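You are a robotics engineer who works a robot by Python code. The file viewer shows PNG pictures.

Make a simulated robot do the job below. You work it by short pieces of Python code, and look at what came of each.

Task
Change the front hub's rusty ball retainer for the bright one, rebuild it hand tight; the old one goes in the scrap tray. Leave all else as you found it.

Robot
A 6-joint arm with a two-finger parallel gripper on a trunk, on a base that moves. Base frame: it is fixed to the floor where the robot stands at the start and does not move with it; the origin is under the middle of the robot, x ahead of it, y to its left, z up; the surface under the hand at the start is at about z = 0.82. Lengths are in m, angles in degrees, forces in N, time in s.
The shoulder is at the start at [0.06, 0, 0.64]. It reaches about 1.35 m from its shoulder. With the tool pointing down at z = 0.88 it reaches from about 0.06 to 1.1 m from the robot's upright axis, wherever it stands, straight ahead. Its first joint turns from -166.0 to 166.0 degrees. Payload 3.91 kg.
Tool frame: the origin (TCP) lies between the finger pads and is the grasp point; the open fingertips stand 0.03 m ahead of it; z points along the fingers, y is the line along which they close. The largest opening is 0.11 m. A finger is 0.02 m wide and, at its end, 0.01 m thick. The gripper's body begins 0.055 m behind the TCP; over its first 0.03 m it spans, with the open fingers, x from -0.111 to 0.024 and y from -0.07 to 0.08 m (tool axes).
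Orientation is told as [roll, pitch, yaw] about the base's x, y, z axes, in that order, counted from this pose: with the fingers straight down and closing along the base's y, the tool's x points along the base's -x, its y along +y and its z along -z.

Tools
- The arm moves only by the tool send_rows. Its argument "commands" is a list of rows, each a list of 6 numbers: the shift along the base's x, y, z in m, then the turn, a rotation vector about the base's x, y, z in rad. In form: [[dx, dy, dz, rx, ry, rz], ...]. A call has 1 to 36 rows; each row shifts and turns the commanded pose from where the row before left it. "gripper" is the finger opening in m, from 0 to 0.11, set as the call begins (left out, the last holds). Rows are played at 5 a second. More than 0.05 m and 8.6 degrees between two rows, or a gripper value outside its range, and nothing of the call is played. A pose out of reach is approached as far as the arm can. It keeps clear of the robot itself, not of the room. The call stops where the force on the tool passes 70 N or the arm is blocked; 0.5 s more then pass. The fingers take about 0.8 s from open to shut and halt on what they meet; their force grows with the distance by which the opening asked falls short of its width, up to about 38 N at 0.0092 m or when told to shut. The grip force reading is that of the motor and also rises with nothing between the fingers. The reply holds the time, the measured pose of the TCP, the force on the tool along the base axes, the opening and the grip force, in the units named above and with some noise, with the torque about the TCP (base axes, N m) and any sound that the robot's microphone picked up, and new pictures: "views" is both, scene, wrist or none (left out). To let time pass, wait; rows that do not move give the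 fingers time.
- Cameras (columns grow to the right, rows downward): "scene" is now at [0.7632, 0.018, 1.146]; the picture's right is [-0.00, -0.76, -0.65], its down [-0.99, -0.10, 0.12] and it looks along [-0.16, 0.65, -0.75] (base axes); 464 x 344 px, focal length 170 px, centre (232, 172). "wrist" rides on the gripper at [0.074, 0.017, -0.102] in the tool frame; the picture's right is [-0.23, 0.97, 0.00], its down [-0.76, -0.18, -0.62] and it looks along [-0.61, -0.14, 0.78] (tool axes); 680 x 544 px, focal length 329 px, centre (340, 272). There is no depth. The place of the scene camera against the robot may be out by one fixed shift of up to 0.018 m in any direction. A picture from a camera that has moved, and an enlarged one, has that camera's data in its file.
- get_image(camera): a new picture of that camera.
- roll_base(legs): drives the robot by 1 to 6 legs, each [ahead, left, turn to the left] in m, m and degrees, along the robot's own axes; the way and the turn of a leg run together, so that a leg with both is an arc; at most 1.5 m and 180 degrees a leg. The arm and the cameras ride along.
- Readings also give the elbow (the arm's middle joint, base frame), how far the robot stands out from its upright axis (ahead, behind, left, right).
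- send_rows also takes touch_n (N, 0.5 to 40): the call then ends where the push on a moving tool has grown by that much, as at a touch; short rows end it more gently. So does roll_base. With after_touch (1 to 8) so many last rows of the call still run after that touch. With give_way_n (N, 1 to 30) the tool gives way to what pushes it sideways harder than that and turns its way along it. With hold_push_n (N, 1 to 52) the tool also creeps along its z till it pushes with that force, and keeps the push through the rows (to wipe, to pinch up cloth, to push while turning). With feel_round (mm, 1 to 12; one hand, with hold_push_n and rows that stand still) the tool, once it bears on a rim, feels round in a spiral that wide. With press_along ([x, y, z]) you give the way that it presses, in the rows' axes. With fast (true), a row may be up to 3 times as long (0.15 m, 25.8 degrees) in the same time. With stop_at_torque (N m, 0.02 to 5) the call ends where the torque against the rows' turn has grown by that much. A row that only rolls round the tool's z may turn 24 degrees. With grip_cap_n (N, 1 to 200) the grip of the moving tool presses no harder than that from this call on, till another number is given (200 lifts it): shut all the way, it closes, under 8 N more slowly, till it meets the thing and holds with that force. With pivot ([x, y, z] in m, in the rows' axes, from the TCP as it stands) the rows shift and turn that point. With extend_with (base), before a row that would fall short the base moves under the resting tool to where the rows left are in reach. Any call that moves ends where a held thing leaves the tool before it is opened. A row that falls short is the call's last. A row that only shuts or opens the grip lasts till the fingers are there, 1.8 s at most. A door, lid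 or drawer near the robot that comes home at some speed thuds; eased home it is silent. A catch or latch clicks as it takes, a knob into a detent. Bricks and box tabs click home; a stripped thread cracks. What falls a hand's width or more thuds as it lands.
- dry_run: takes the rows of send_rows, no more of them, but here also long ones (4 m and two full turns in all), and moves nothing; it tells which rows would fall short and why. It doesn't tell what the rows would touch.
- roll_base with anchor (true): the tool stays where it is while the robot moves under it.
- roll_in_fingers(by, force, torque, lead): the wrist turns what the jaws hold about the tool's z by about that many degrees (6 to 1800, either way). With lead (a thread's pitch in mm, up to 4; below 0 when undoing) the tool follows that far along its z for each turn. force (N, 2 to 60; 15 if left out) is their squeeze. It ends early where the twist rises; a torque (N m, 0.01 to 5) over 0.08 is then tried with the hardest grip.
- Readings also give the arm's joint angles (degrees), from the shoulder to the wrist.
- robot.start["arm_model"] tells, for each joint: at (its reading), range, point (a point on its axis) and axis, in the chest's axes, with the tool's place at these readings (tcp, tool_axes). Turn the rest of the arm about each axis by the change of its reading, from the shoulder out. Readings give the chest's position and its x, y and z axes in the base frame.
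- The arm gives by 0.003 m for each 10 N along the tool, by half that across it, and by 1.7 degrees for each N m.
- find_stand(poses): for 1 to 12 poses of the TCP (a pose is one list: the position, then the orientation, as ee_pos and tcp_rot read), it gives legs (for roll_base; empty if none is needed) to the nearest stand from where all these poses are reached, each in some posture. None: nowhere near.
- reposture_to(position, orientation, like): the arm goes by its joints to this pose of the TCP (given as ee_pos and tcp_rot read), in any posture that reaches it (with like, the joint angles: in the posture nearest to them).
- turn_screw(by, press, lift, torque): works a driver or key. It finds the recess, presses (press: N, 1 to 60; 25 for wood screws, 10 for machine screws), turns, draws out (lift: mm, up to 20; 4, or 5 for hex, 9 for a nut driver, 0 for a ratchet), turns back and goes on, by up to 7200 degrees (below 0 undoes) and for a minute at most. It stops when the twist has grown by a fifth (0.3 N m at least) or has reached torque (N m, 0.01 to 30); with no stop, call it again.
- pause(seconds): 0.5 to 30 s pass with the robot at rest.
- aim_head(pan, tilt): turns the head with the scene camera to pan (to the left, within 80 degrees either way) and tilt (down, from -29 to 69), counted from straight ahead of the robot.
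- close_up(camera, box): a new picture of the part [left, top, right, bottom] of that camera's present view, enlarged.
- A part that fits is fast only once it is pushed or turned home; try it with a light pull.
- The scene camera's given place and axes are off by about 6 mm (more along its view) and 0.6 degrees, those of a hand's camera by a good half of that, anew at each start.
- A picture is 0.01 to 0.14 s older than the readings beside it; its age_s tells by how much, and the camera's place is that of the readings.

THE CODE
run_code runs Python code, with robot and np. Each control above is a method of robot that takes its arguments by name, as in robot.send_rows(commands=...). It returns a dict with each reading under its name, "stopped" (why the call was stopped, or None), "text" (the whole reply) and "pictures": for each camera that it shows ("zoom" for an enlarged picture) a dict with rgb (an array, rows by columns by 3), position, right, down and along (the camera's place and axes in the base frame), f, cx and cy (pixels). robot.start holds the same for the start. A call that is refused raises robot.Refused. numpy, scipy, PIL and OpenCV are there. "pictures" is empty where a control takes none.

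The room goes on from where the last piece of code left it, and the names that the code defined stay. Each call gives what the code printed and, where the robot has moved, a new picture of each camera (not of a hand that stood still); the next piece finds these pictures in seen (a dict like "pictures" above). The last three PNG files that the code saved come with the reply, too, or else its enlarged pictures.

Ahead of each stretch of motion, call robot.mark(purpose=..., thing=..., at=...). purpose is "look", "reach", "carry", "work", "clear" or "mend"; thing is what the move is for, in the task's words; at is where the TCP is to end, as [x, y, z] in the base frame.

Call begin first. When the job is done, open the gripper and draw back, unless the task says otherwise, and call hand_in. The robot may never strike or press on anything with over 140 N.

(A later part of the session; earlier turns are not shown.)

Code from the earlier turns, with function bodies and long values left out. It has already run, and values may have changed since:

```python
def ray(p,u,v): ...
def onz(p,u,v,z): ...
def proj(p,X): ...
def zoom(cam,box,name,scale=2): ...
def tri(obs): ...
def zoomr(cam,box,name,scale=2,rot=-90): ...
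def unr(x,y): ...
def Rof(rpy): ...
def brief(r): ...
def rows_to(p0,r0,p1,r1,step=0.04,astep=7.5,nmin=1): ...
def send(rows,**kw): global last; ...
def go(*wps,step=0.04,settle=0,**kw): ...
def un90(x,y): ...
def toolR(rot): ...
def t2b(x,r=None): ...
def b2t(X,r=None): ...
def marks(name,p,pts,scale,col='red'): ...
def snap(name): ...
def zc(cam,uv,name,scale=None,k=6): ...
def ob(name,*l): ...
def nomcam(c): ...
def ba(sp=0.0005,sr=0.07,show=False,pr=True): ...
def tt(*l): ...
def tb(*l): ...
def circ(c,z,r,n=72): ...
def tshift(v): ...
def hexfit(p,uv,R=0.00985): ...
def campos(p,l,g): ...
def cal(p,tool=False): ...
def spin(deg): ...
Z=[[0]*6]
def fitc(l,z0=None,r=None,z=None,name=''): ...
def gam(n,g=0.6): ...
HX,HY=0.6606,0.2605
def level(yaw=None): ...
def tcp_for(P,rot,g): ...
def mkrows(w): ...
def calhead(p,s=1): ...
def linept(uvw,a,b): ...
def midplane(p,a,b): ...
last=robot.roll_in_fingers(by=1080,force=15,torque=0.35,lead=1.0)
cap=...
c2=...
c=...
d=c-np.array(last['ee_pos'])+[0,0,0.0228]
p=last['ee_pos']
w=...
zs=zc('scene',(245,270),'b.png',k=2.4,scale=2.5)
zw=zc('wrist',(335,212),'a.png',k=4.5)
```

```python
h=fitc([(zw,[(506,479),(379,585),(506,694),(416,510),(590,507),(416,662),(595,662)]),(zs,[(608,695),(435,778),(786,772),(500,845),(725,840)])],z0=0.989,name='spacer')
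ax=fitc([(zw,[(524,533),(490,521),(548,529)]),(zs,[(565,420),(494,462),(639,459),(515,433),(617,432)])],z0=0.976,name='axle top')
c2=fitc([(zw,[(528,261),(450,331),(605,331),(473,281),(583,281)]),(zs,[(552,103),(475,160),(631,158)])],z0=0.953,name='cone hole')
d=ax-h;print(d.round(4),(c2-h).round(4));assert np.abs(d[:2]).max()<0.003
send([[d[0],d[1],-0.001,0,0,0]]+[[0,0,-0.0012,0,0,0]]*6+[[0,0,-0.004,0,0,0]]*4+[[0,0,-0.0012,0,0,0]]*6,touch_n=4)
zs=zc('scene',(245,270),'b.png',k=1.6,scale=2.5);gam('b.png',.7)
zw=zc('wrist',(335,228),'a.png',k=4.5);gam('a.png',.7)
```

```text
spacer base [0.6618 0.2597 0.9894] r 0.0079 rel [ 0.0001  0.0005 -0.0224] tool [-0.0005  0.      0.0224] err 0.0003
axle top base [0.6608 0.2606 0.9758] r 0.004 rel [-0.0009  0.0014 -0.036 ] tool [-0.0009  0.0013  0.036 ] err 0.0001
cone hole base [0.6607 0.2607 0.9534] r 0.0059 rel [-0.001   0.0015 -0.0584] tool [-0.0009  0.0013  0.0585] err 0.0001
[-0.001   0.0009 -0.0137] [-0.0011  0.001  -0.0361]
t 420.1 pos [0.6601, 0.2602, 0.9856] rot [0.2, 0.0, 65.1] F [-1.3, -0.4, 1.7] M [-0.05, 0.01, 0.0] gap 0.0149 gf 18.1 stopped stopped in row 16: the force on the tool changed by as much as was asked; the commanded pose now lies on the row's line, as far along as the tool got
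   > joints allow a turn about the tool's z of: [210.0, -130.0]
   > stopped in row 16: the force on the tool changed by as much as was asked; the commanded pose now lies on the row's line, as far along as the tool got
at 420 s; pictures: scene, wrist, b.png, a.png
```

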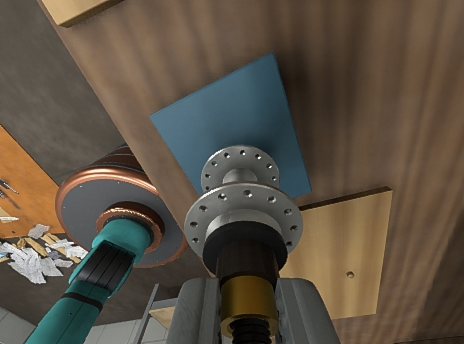

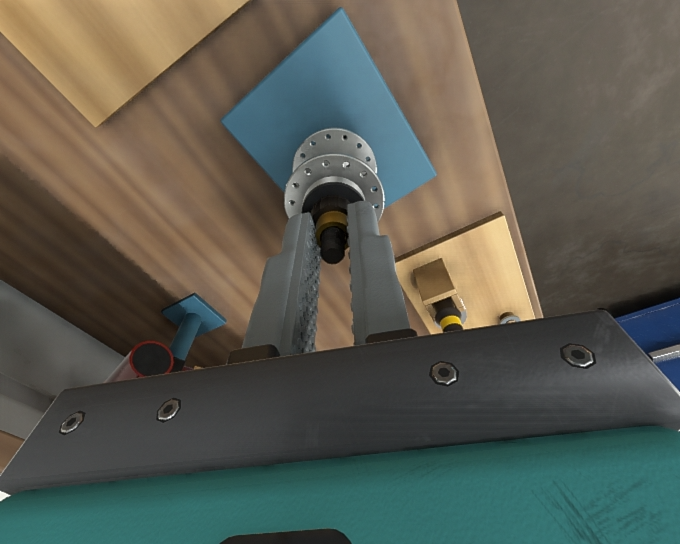

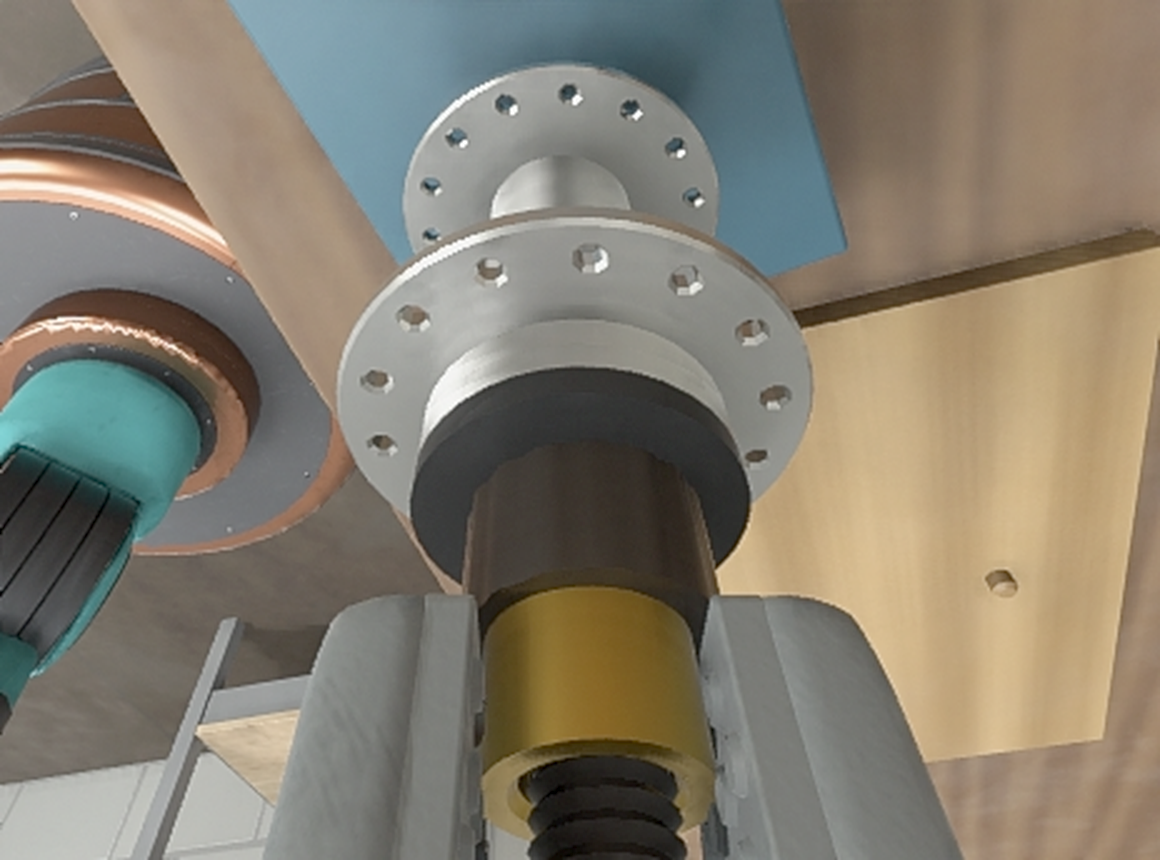

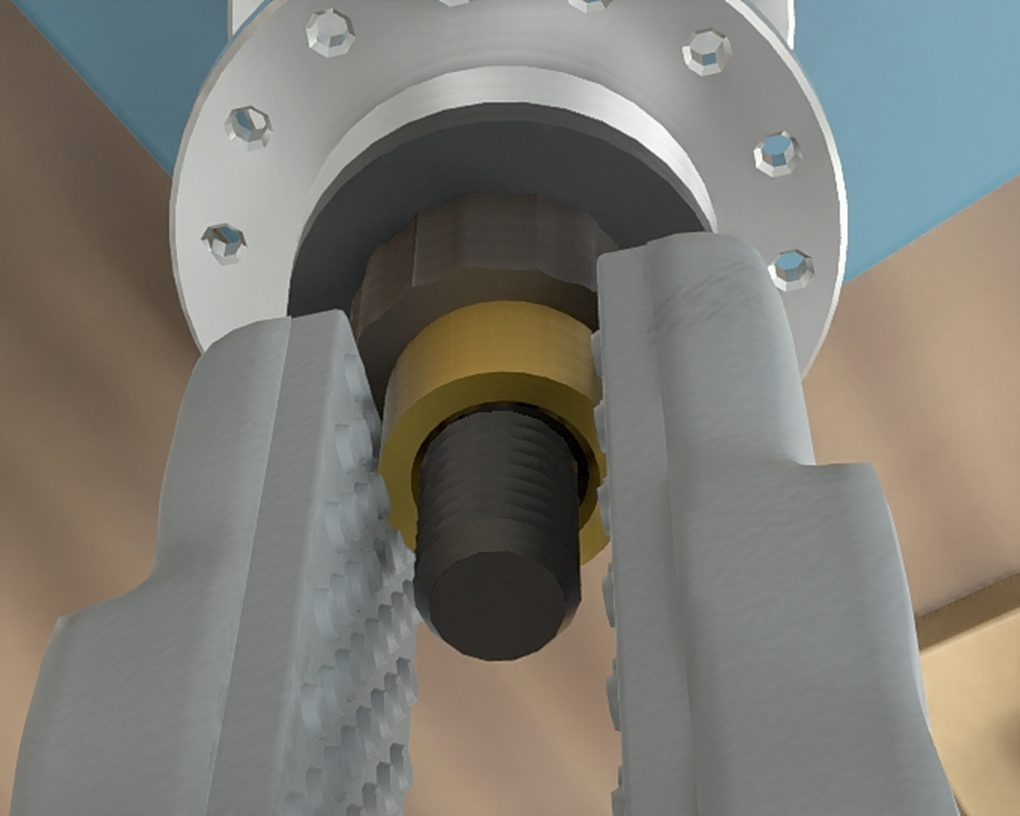

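```python
robot.mark(purpose='clear',thing='front hub spacer',at=[HX,HY,1.025])
send(Z*2,gripper=0.03)
zsS=zc('scene',(245,270),'c.png',k=1.6,scale=2.5)
robot.mark(purpose='reach',thing='front hub locknut',at=[0.6135,0.028,0.8605])
p=last['ee_pos']
w=[([p[0],p[1],1.025],last['tcp_rot'],0.016),([0.623,0.075,1.0],[0,0,100],0.04),([0.6135,0.028,0.895],[0,0,110.3],0.035),([0.6135,0.028,0.8625],[0,0,110.3],0.011)]
send(mkrows(w)+Z*2)
zs=zc('scene',(225,270),'b.png',k=1.8,scale=2.5)
zw=zc('wrist',(335,228),'a.png',k=4.5)
```

```text
t 421.4 pos [0.66, 0.2597, 0.9856] rot [0.3, 0.0, 65.1] F [0.2, -0.3, 0.0] M [0.01, 0.01, 0.01] gap 0.0299 gf 0.1 stopped None
   > mean force: [-0.26, -0.12, 0.15]
   > joints allow a turn about the tool's z of: [210.0, -130.0]
t 426.5 pos [0.6145, 0.0288, 0.8624] rot [0.1, 0.2, 110.0] F [0.3, -0.6, 0.1] M [-0.01, -0.02, 0.01] gap 0.0299 gf 0.0 stopped None
   > mean force: [-0.14, -0.16, -0.06]
   > joints allow a turn about the tool's z of: [280.0, -60.0]
at 426 s; pictures: scene, wrist, c.png, b.png, a.png
```

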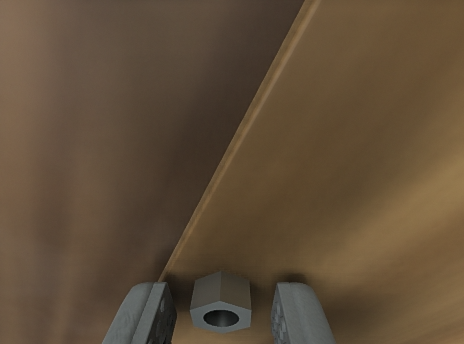

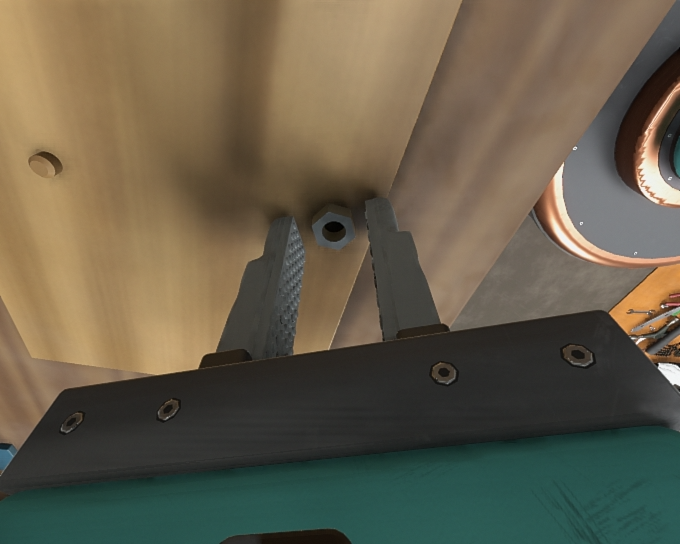

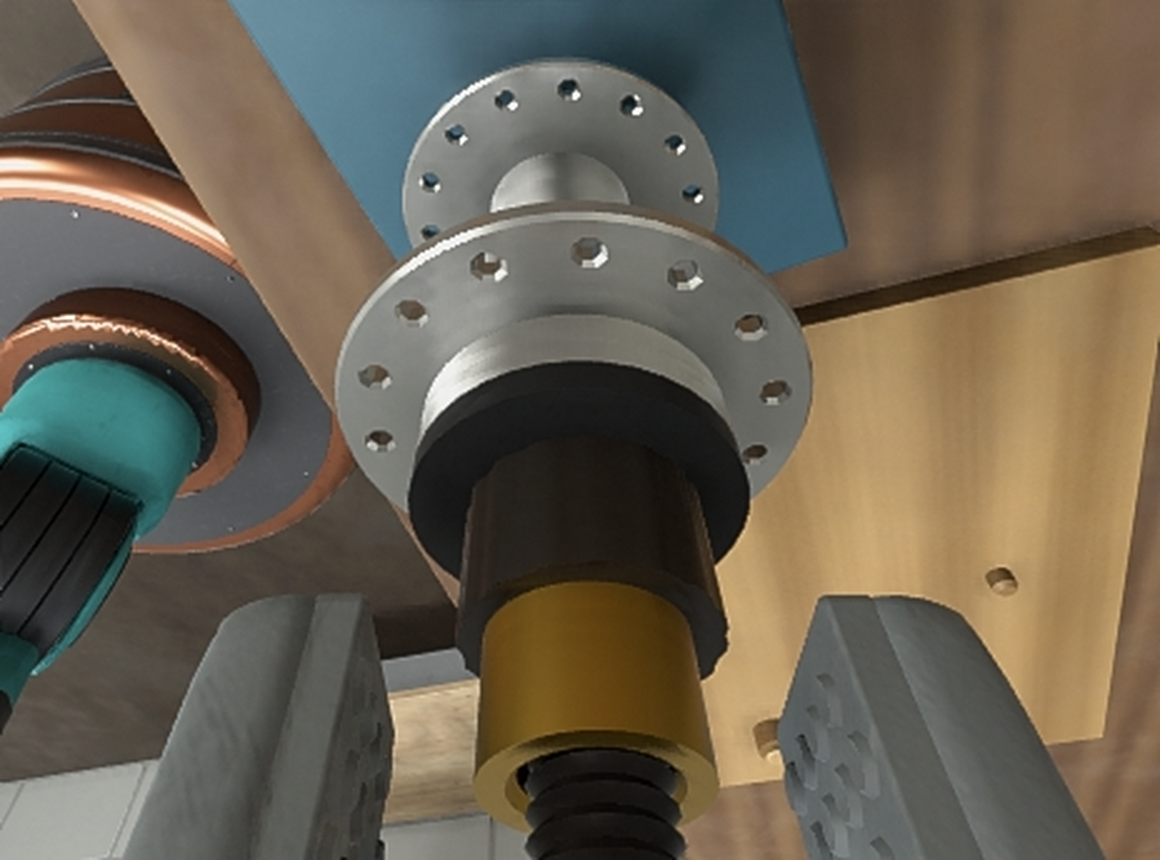

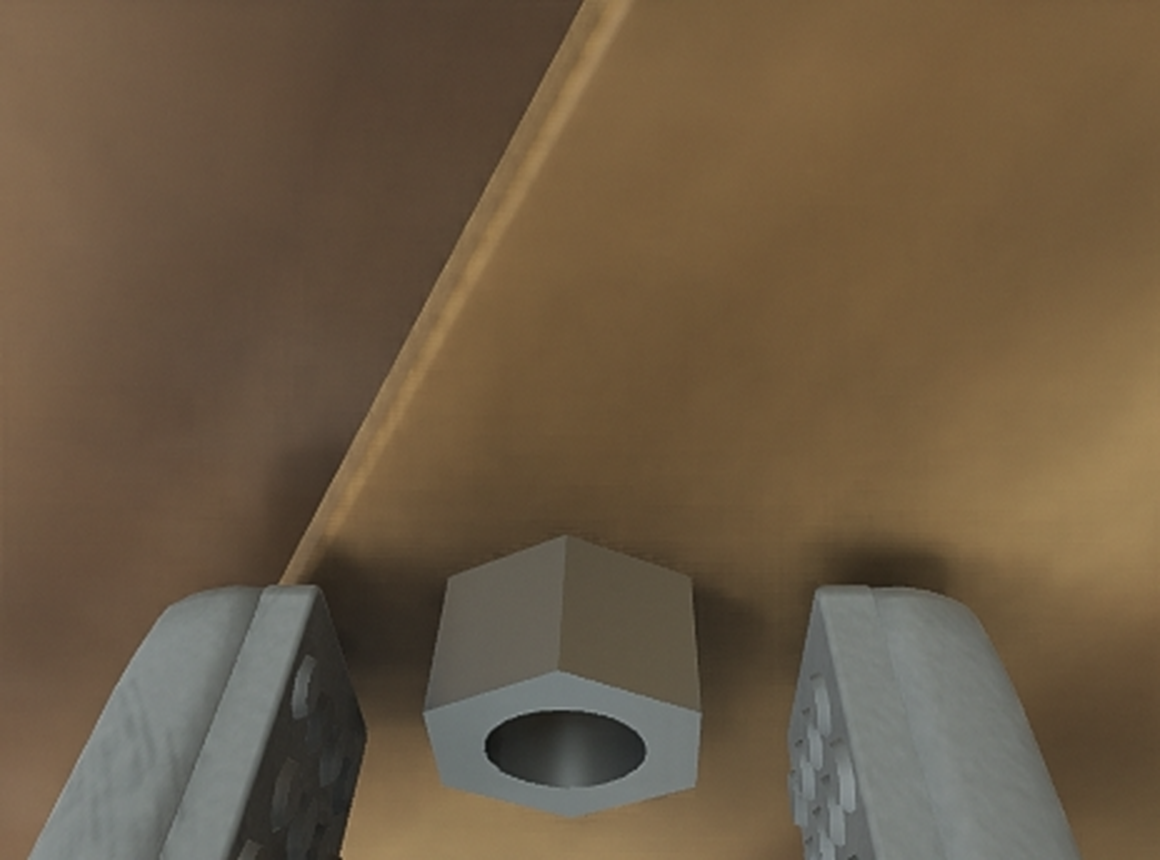

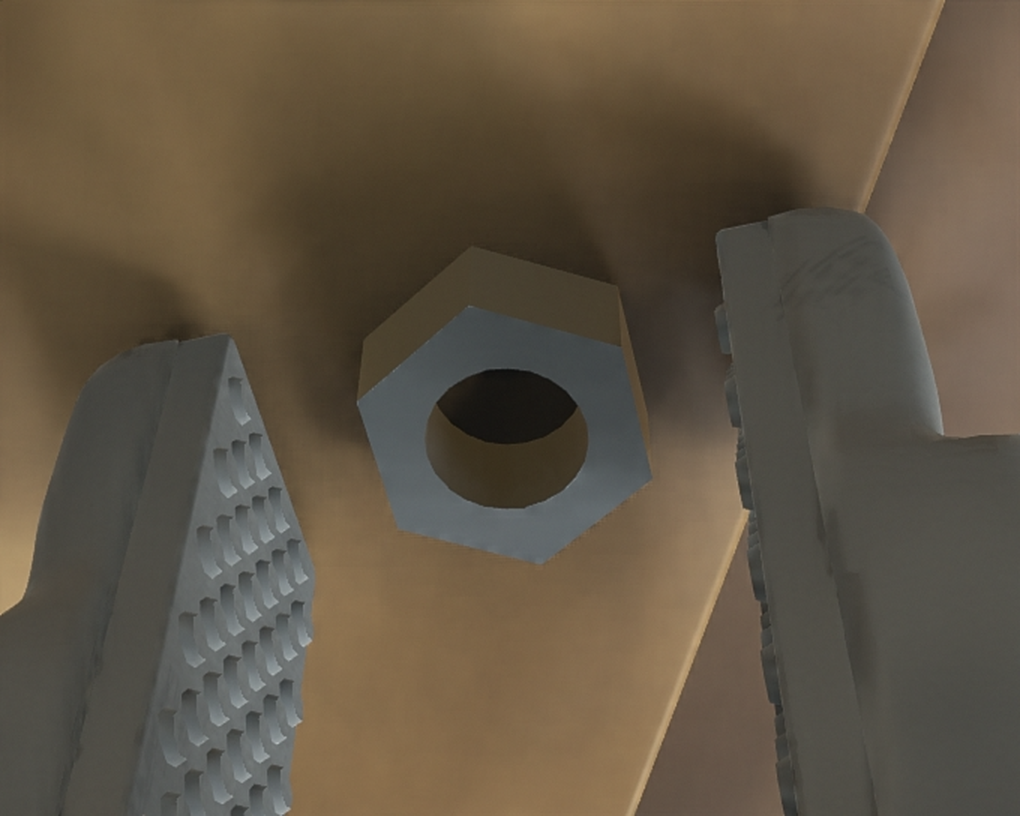

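```python
c=fitc([(zw,[(507,368),(425,438),(588,438),(507,509),(449,388),(564,388),(449,488),(564,488)]),(zs,[(566,710),(484,749),(647,749),(567,787)])],z0=0.8365,name='nut hole')
d=c-np.array(last['ee_pos'])+[0,0,0.0233];print(d);assert np.abs(d).max()<0.004
send([list(d)+level()]+Z*6,gripper=0,grip_cap_n=22,pivot=[0,0,-0.026])
robot.mark(purpose='carry',thing='front hub locknut',at=[HX,HY,0.998])
p=last['ee_pos']
w=[([p[0],p[1],0.895],[0,0,110.3],0.015),([0.628,0.10,1.025],[0,0,128],0.038),([HX,HY,1.03],[0,0,160],0.036),([HX,HY,1.012],[0,0,160],0.007)]
send(mkrows(w)+Z*2)
zs=zc('scene',(200,270),'b.png',k=2.4,scale=2.5);gam('b.png',.6)
zw=zc('wrist',(335,212),'a.png',k=4.5);gam('a.png',.6)
```

```text
nut hole base [0.6144 0.0281 0.8367] r 0.0052 rel [-0.0001 -0.0007 -0.0257] tool [0.0005 0.0003 0.0257] err 0.0001
[-0.00011268 -0.0007005  -0.00236959]
t 427.9 pos [0.6129, 0.0262, 0.8583] rot [-0.1, -0.3, 110.4] F [0.0, -0.6, -0.1] M [0.0, -0.01, 0.02] gap 0.0164 gf 19.5 stopped None
   > mean force: [0.23, -0.12, 0.11]
   > joints allow a turn about the tool's z of: [280.0, -60.0]
t 432.5 pos [0.6614, 0.263, 1.0125] rot [-0.1, -0.2, 159.6] F [-0.5, -0.2, -0.1] M [0.01, -0.01, -0.02] gap 0.0164 gf 18.6 stopped None
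   > mean force: [-0.07, 0.07, 0.03]
   > joints allow a turn about the tool's z of: [300.0, -30.0]
at 432 s; pictures: scene, wrist, b.png, a.png
```

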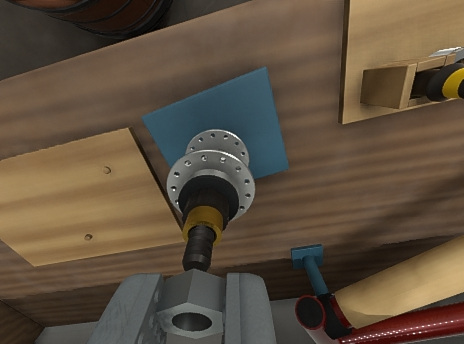

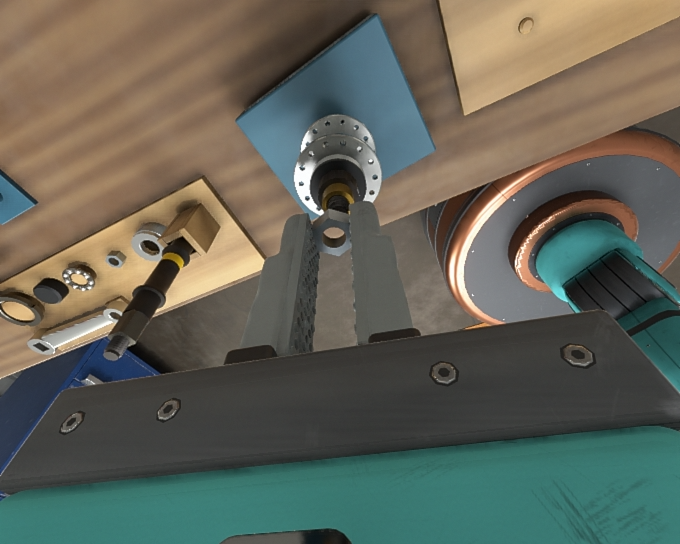

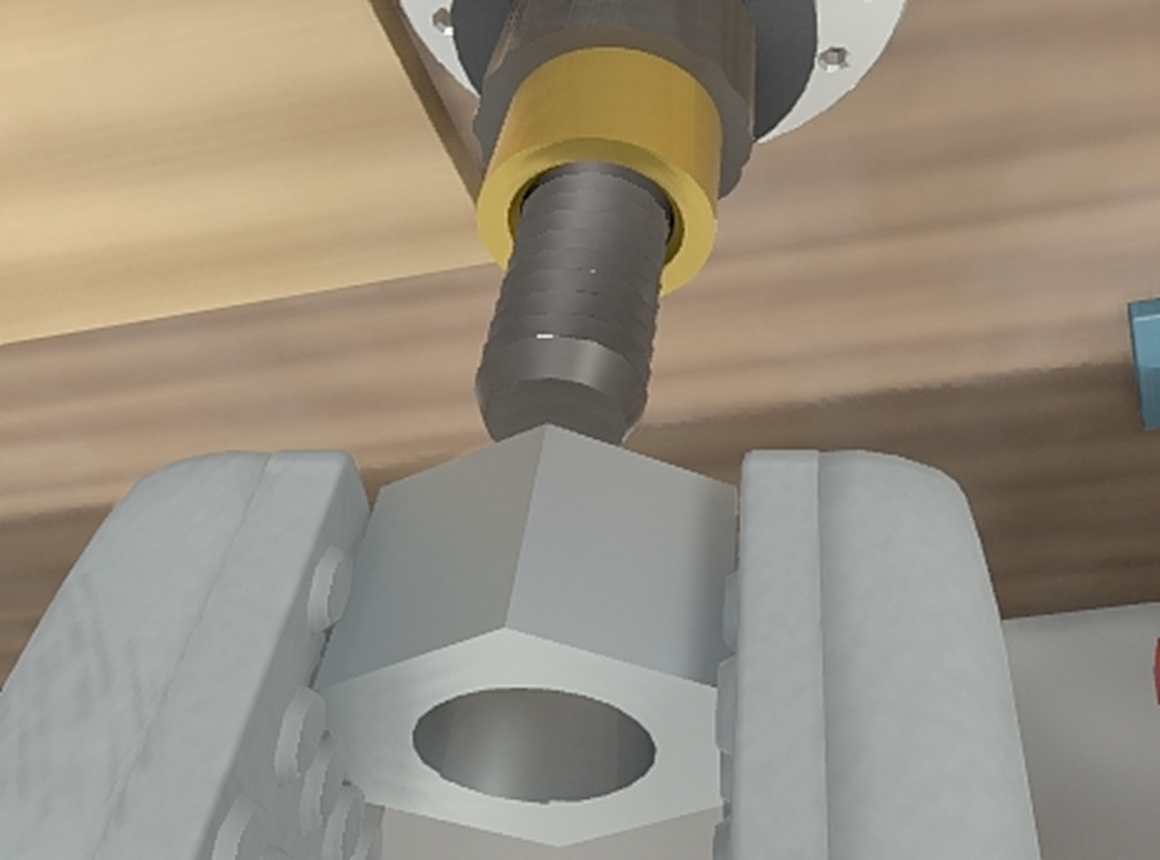

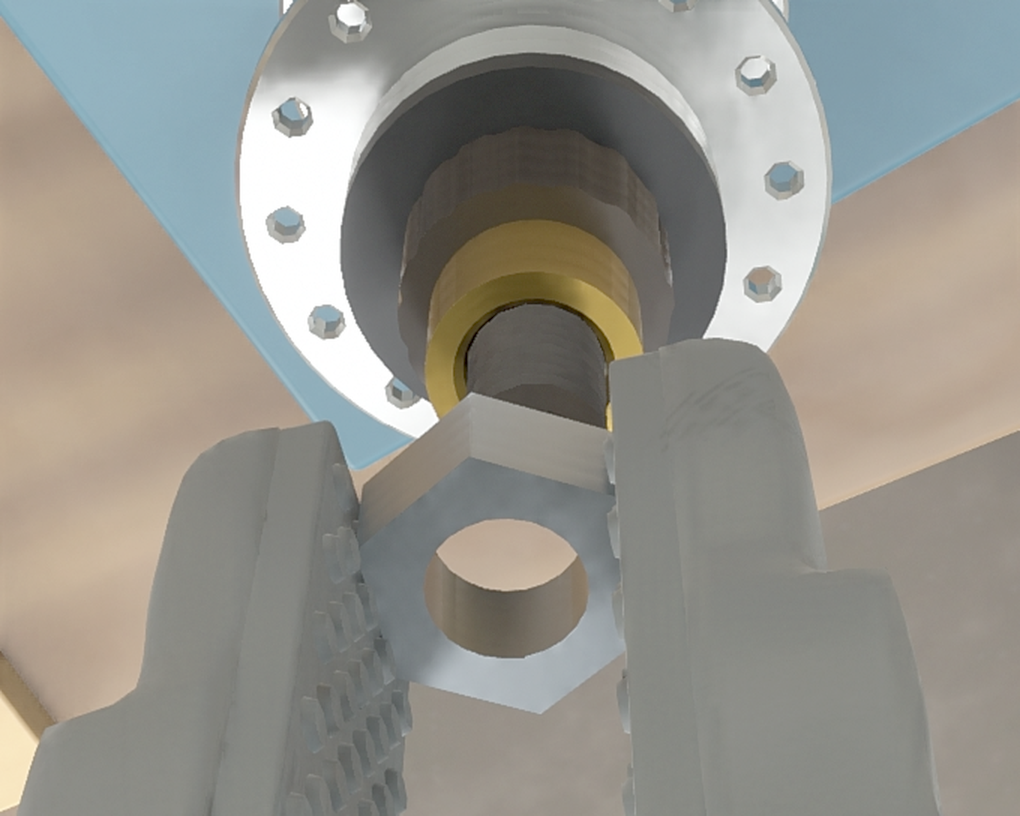

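```python
h=fitc([(zw,[(507,518),(424,588),(589,588),(507,658),(448,538),(565,538),(448,638),(565,638)]),(zs,[(525,687),(412,738),(656,750),(545,802)])],z0=0.989,name='nut hole')
sp=fitc([(zw,[(535,272),(425,372),(458,300),(612,300),(440,417),(641,345)]),(zs,[(597,138),(477,215),(717,225),(498,264),(680,285)])],z0=0.9625,name='spacer top')
ax=fitc([(zw,[(537,383),(500,391),(575,392)]),(zs,[(565,336),(476,385),(649,395),(510,346),(620,352)])],z0=0.974,name='axle chamfer')
d=ax-h;print(d.round(4),(sp-h).round(4));assert np.abs(d[:2]).max()<0.0035 and np.abs((ax-sp)[:2]).max()<0.0008
send([[d[0]/2,d[1]/2,-0.001,0,0,0]]*2+[[0,0,-0.001,0,0,0]]*7+[[0,0,-0.002,0,0,0]]*2+[[0,0,-0.001,0,0,0]]*6,touch_n=4)
zs=zc('scene',(200,270),'b.png',k=2.4,scale=2.5);gam('b.png',.6)
zw=zc('wrist',(335,212),'a.png',k=4.5);gam('a.png',.6)
```

```text
nut hole base [0.6607 0.2633 0.9898] r 0.0052 rel [-0.0007  0.0003 -0.0227] tool [-0.0007  0.      0.0227] err 0.0001
spacer top base [0.6601 0.2615 0.9615] r 0.008 rel [-0.0013 -0.0015 -0.051 ] tool [-0.0006  0.002   0.051 ] err 0.0002
axle chamfer base [0.6604 0.2613 0.9732] r 0.005 rel [-0.001  -0.0017 -0.0393] tool [-0.0002  0.002   0.0393] err 0.0001
[-0.0002 -0.002  -0.0166] [-0.0006 -0.0018 -0.0283]
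t 436.3 pos [0.661, 0.2601, 0.9976] rot [-0.1, -0.2, 159.6] F [0.9, -1.5, -1.9] M [-0.04, 0.01, 0.0] gap 0.0164 gf 19.6 stopped stopped in row 16: the force on the tool changed by as much as was asked; the commanded pose now lies on the row's line, as far along as the tool got
   > joints allow a turn about the tool's z of: [300.0, -30.0]
   > stopped in row 16: the force on the tool changed by as much as was asked; the commanded pose now lies on the row's line, as far along as the tool got
at 436 s; pictures: scene, wrist, b.png, a.png
```

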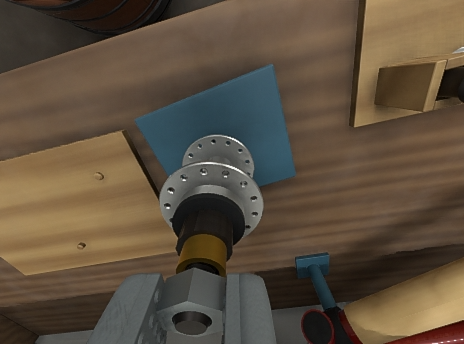

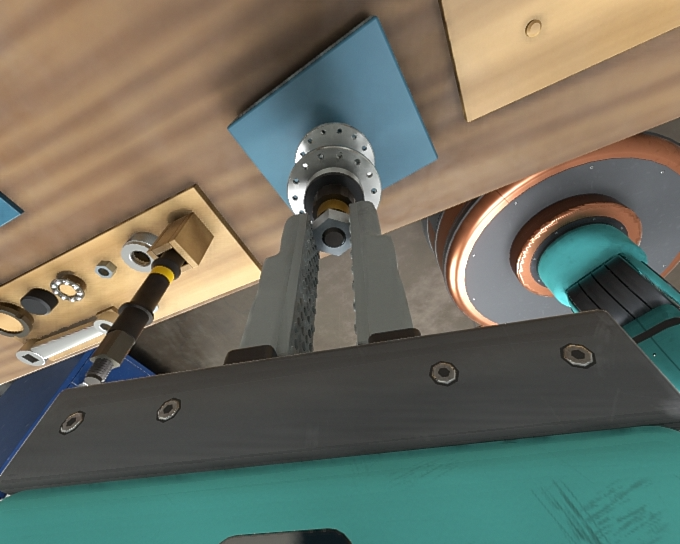

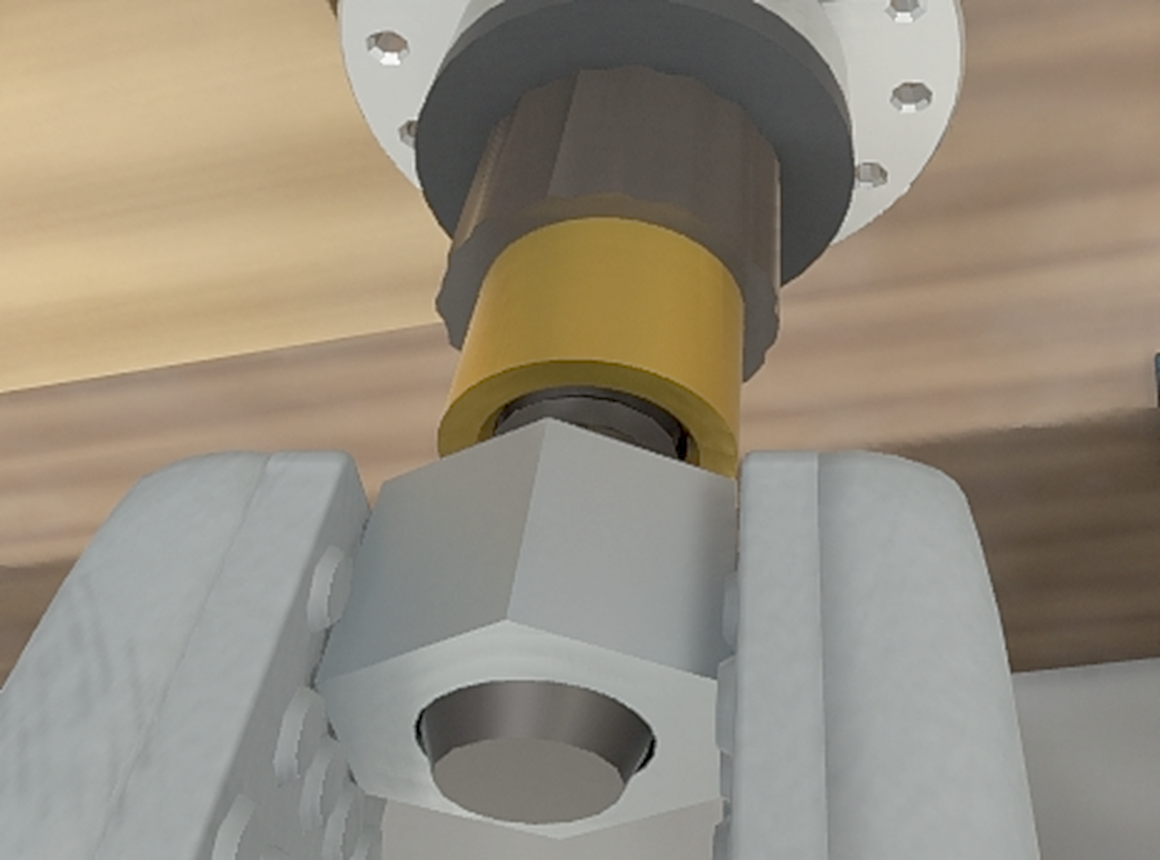

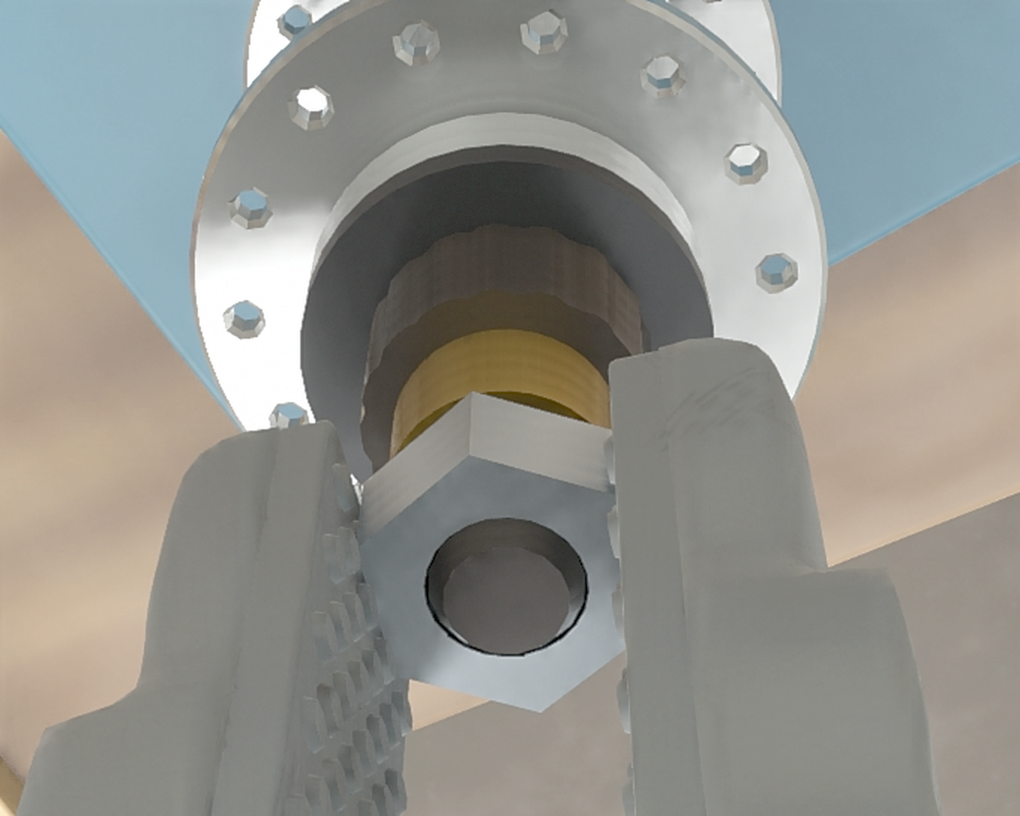

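```python
robot.mark(purpose='work',thing='front hub locknut',at=[HX,HY,0.9935])
last=robot.roll_in_fingers(by=1800,force=15,torque=0.5,lead=1.0);brief(last)
zs=zc('scene',(232,260),'b.png',k=1.6,scale=2.5);gam('b.png',.7)
zw=zc('wrist',(335,228),'a.png',k=4.5);gam('a.png',.7)
```

```text
t 503.9 pos [0.6598, 0.2613, 0.9958] rot [0.2, -0.6, -89.6] F [0.8, 0.6, 0.1] M [0.01, -0.03, 0.01] gap 0.027 gf 0.0 stopped it turns too hard, or the strokes slip, at about 0.44 N m
   > mean force: [0.31, -0.11, 0.15]
   > fingers rolled: 1500.0
   > strokes: 11
   > stopped: it turns too hard, or the strokes slip, at about 0.44 N m
at 504 s; pictures: scene, wrist, b.png, a.png
```

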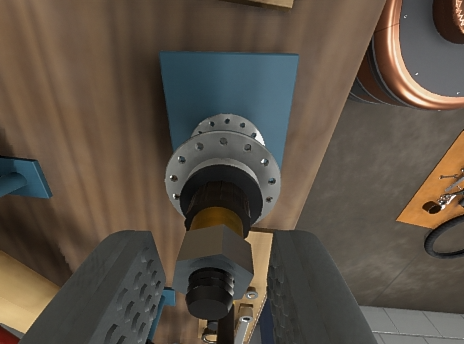

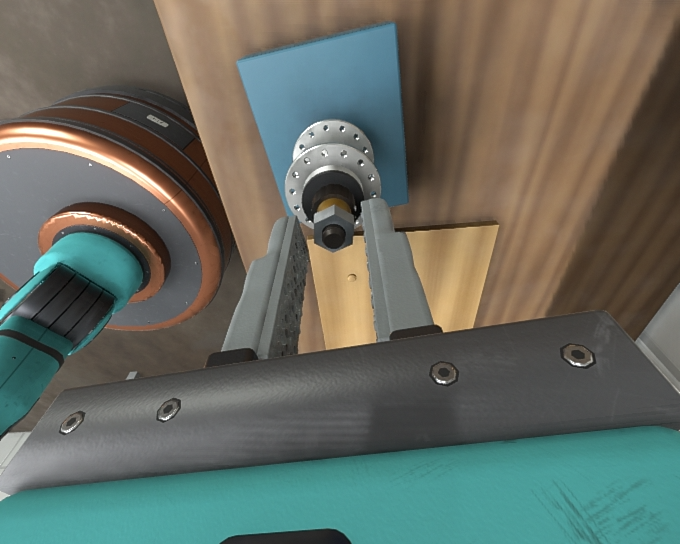

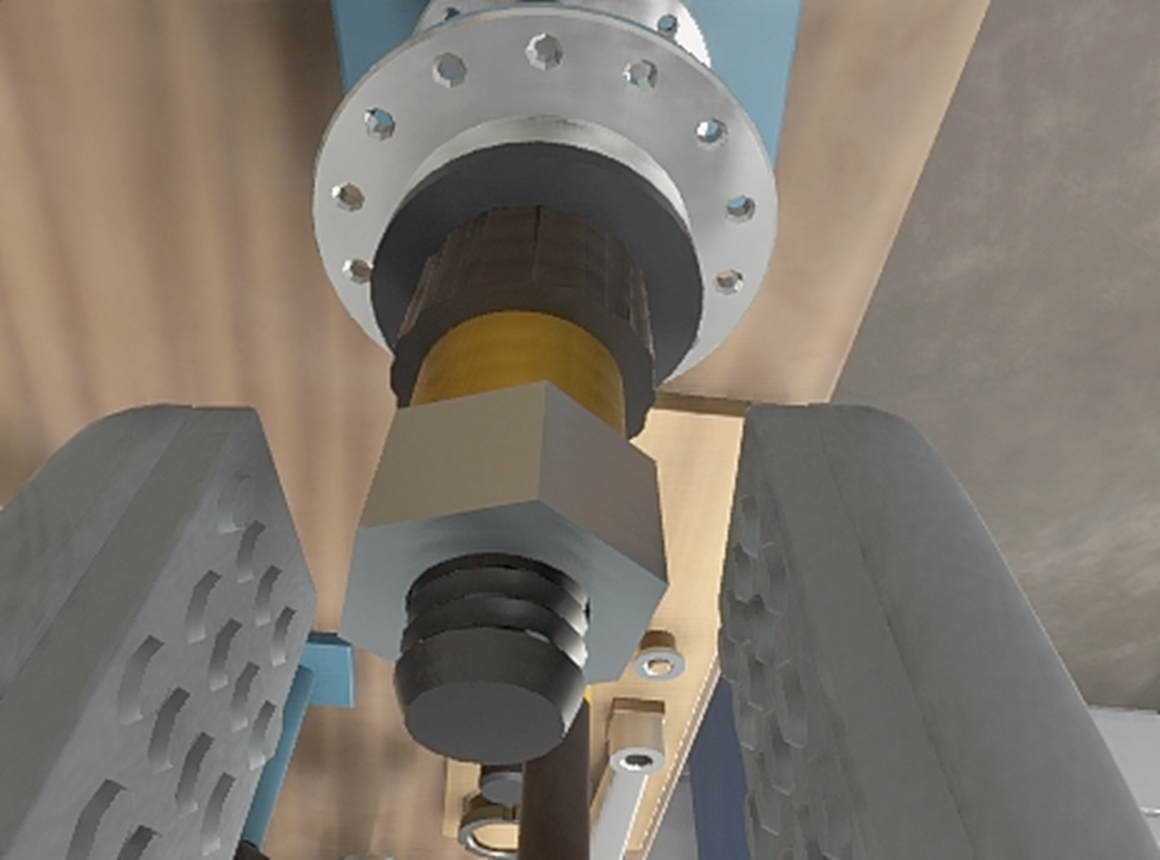

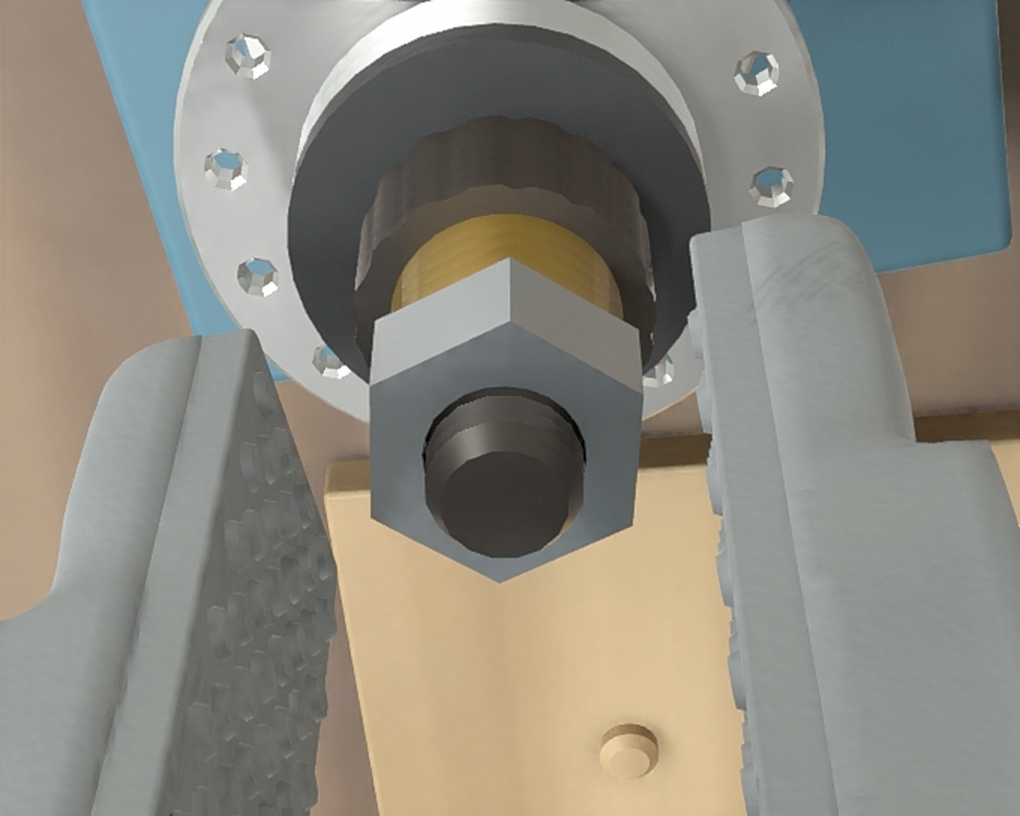

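```python
axl=tb((zw,503,505),(zs,486,722));print('axle',axl)
n=[tb((zw,*a),(zs,*b)) for a,b in(((499,583),(540,499)),((633,525),(358,528)),((371,517),(667,586)),((643,395),(339,638)),((370,386),(621,681)))]
print(n);nz=np.mean([q[0][2] for q in n]);print('axle stands out',(axl[0][2]-nz)*1e3,'(start 5.35)')
cap=fitc([(zw,[(500,41),(288,230),(711,230),(325,335),(673,337),(355,90),(645,92)]),(zs,[(538,155),(371,285),(704,295),(392,355),(668,377)])],z0=0.942,name='cap')
print('nut top over cap',(nz-cap[2])*1e3,'(start 28.1)')
assert abs(axl[0][2]-nz-0.00535)<0.0005
robot.mark(purpose='clear',thing='front hub',at=[0.58,0.22,1.12])
p=last['ee_pos'];yw=last['tcp_rot'][2]
send(mkrows([([p[0],p[1],1.035],[0,0,yw],0.014),([0.58,0.22,1.12],[0,0,yw+15],0.03)])+Z,gripper=0.07)
zw=zoom('wrist',[240,0,640,320],'a.png',1.6)
zs=zoom('scene',[40,0,330,215],'b.png',2.5)
```

```text
axle (array([0.6599, 0.2611, 0.9769]), [0.0, 0.0])
[(array([0.6574, 0.2516, 0.9715]), [0.0001, 0.0001]), (array([0.6669, 0.2542, 0.9714]), [0.0001, 0.0001]), (array([0.6505, 0.2587, 0.9715]), [0.0, 0.0]), (array([0.6694, 0.2638, 0.9716]), [0.0001, 0.0001]), (array([0.6529, 0.2681, 0.9716]), [0.0001, 0.0001])]
axle stands out 5.380000000000051 (start 5.35)
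cap base [0.6597 0.2618 0.9434] r 0.0155 rel [-0.0001  0.0005 -0.0524] tool [ 0.0011 -0.0003  0.0524] err 0.0002
nut top over cap 28.11291132822813 (start 28.1)
t 506.3 pos [0.5802, 0.2197, 1.1183] rot [0.3, 0.0, -74.7] F [0.3, -0.2, 0.4] M [0.0, -0.02, 0.04] gap 0.0702 gf 0.1 stopped None
   > joints allow a turn about the tool's z of: [70.0, -270.0]
at 506 s; pictures: scene, wrist, a.png, b.png
```

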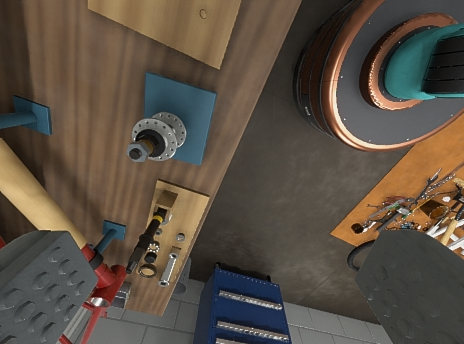

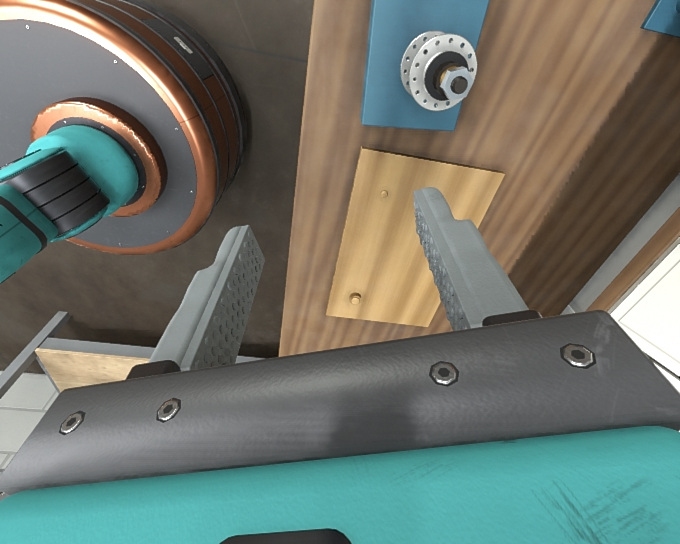

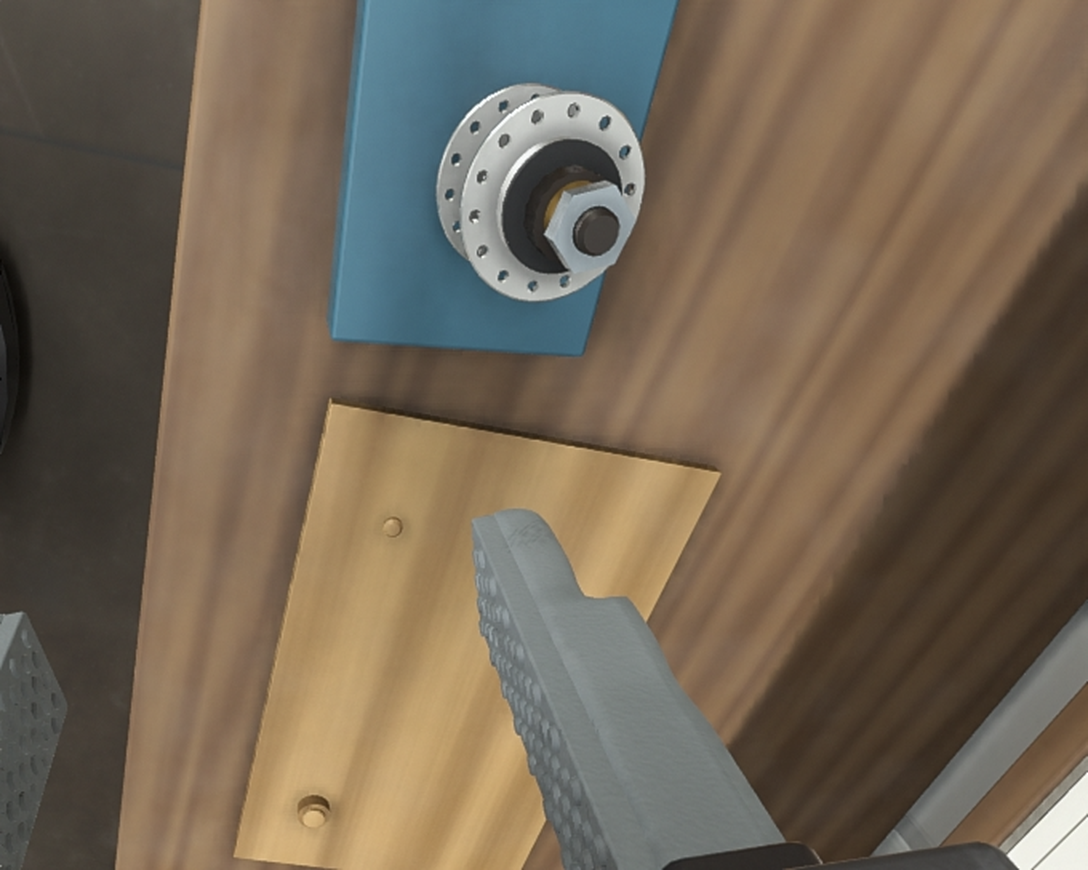

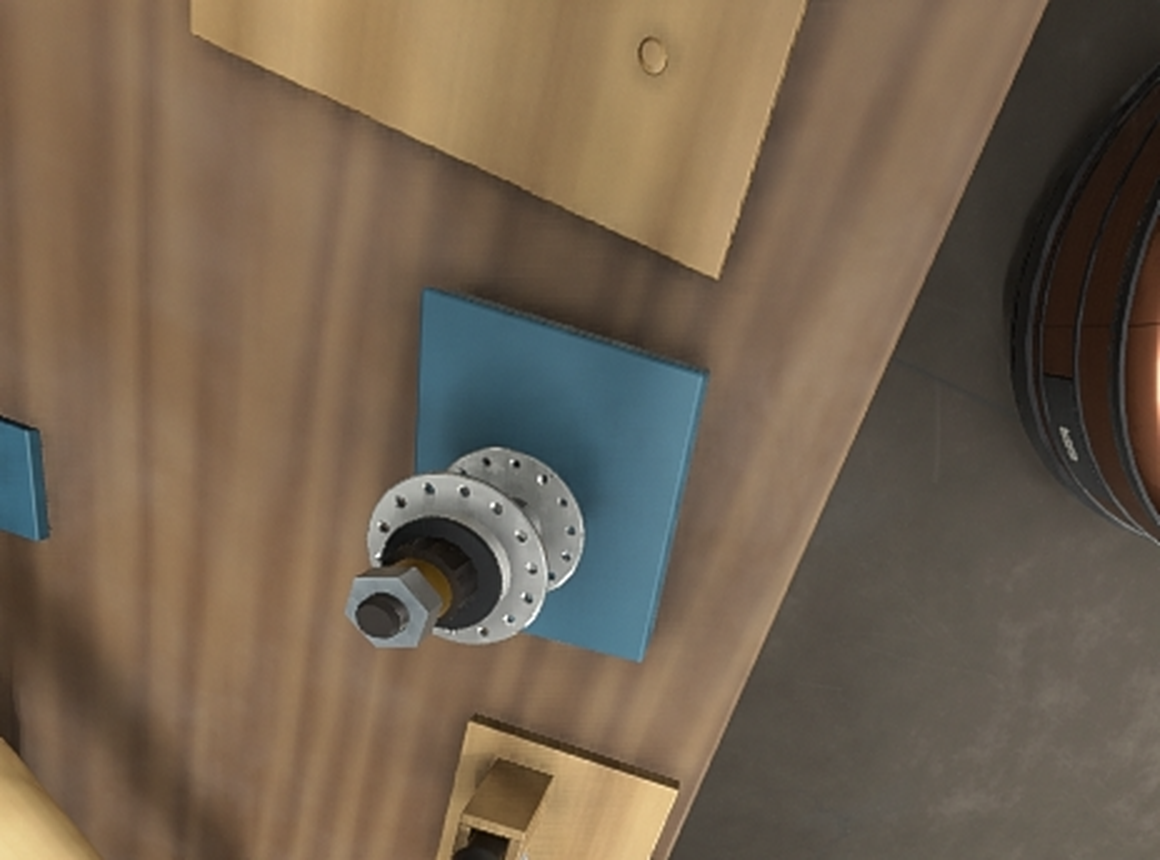

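Request:
hand_in()

```text
Handed in.
```

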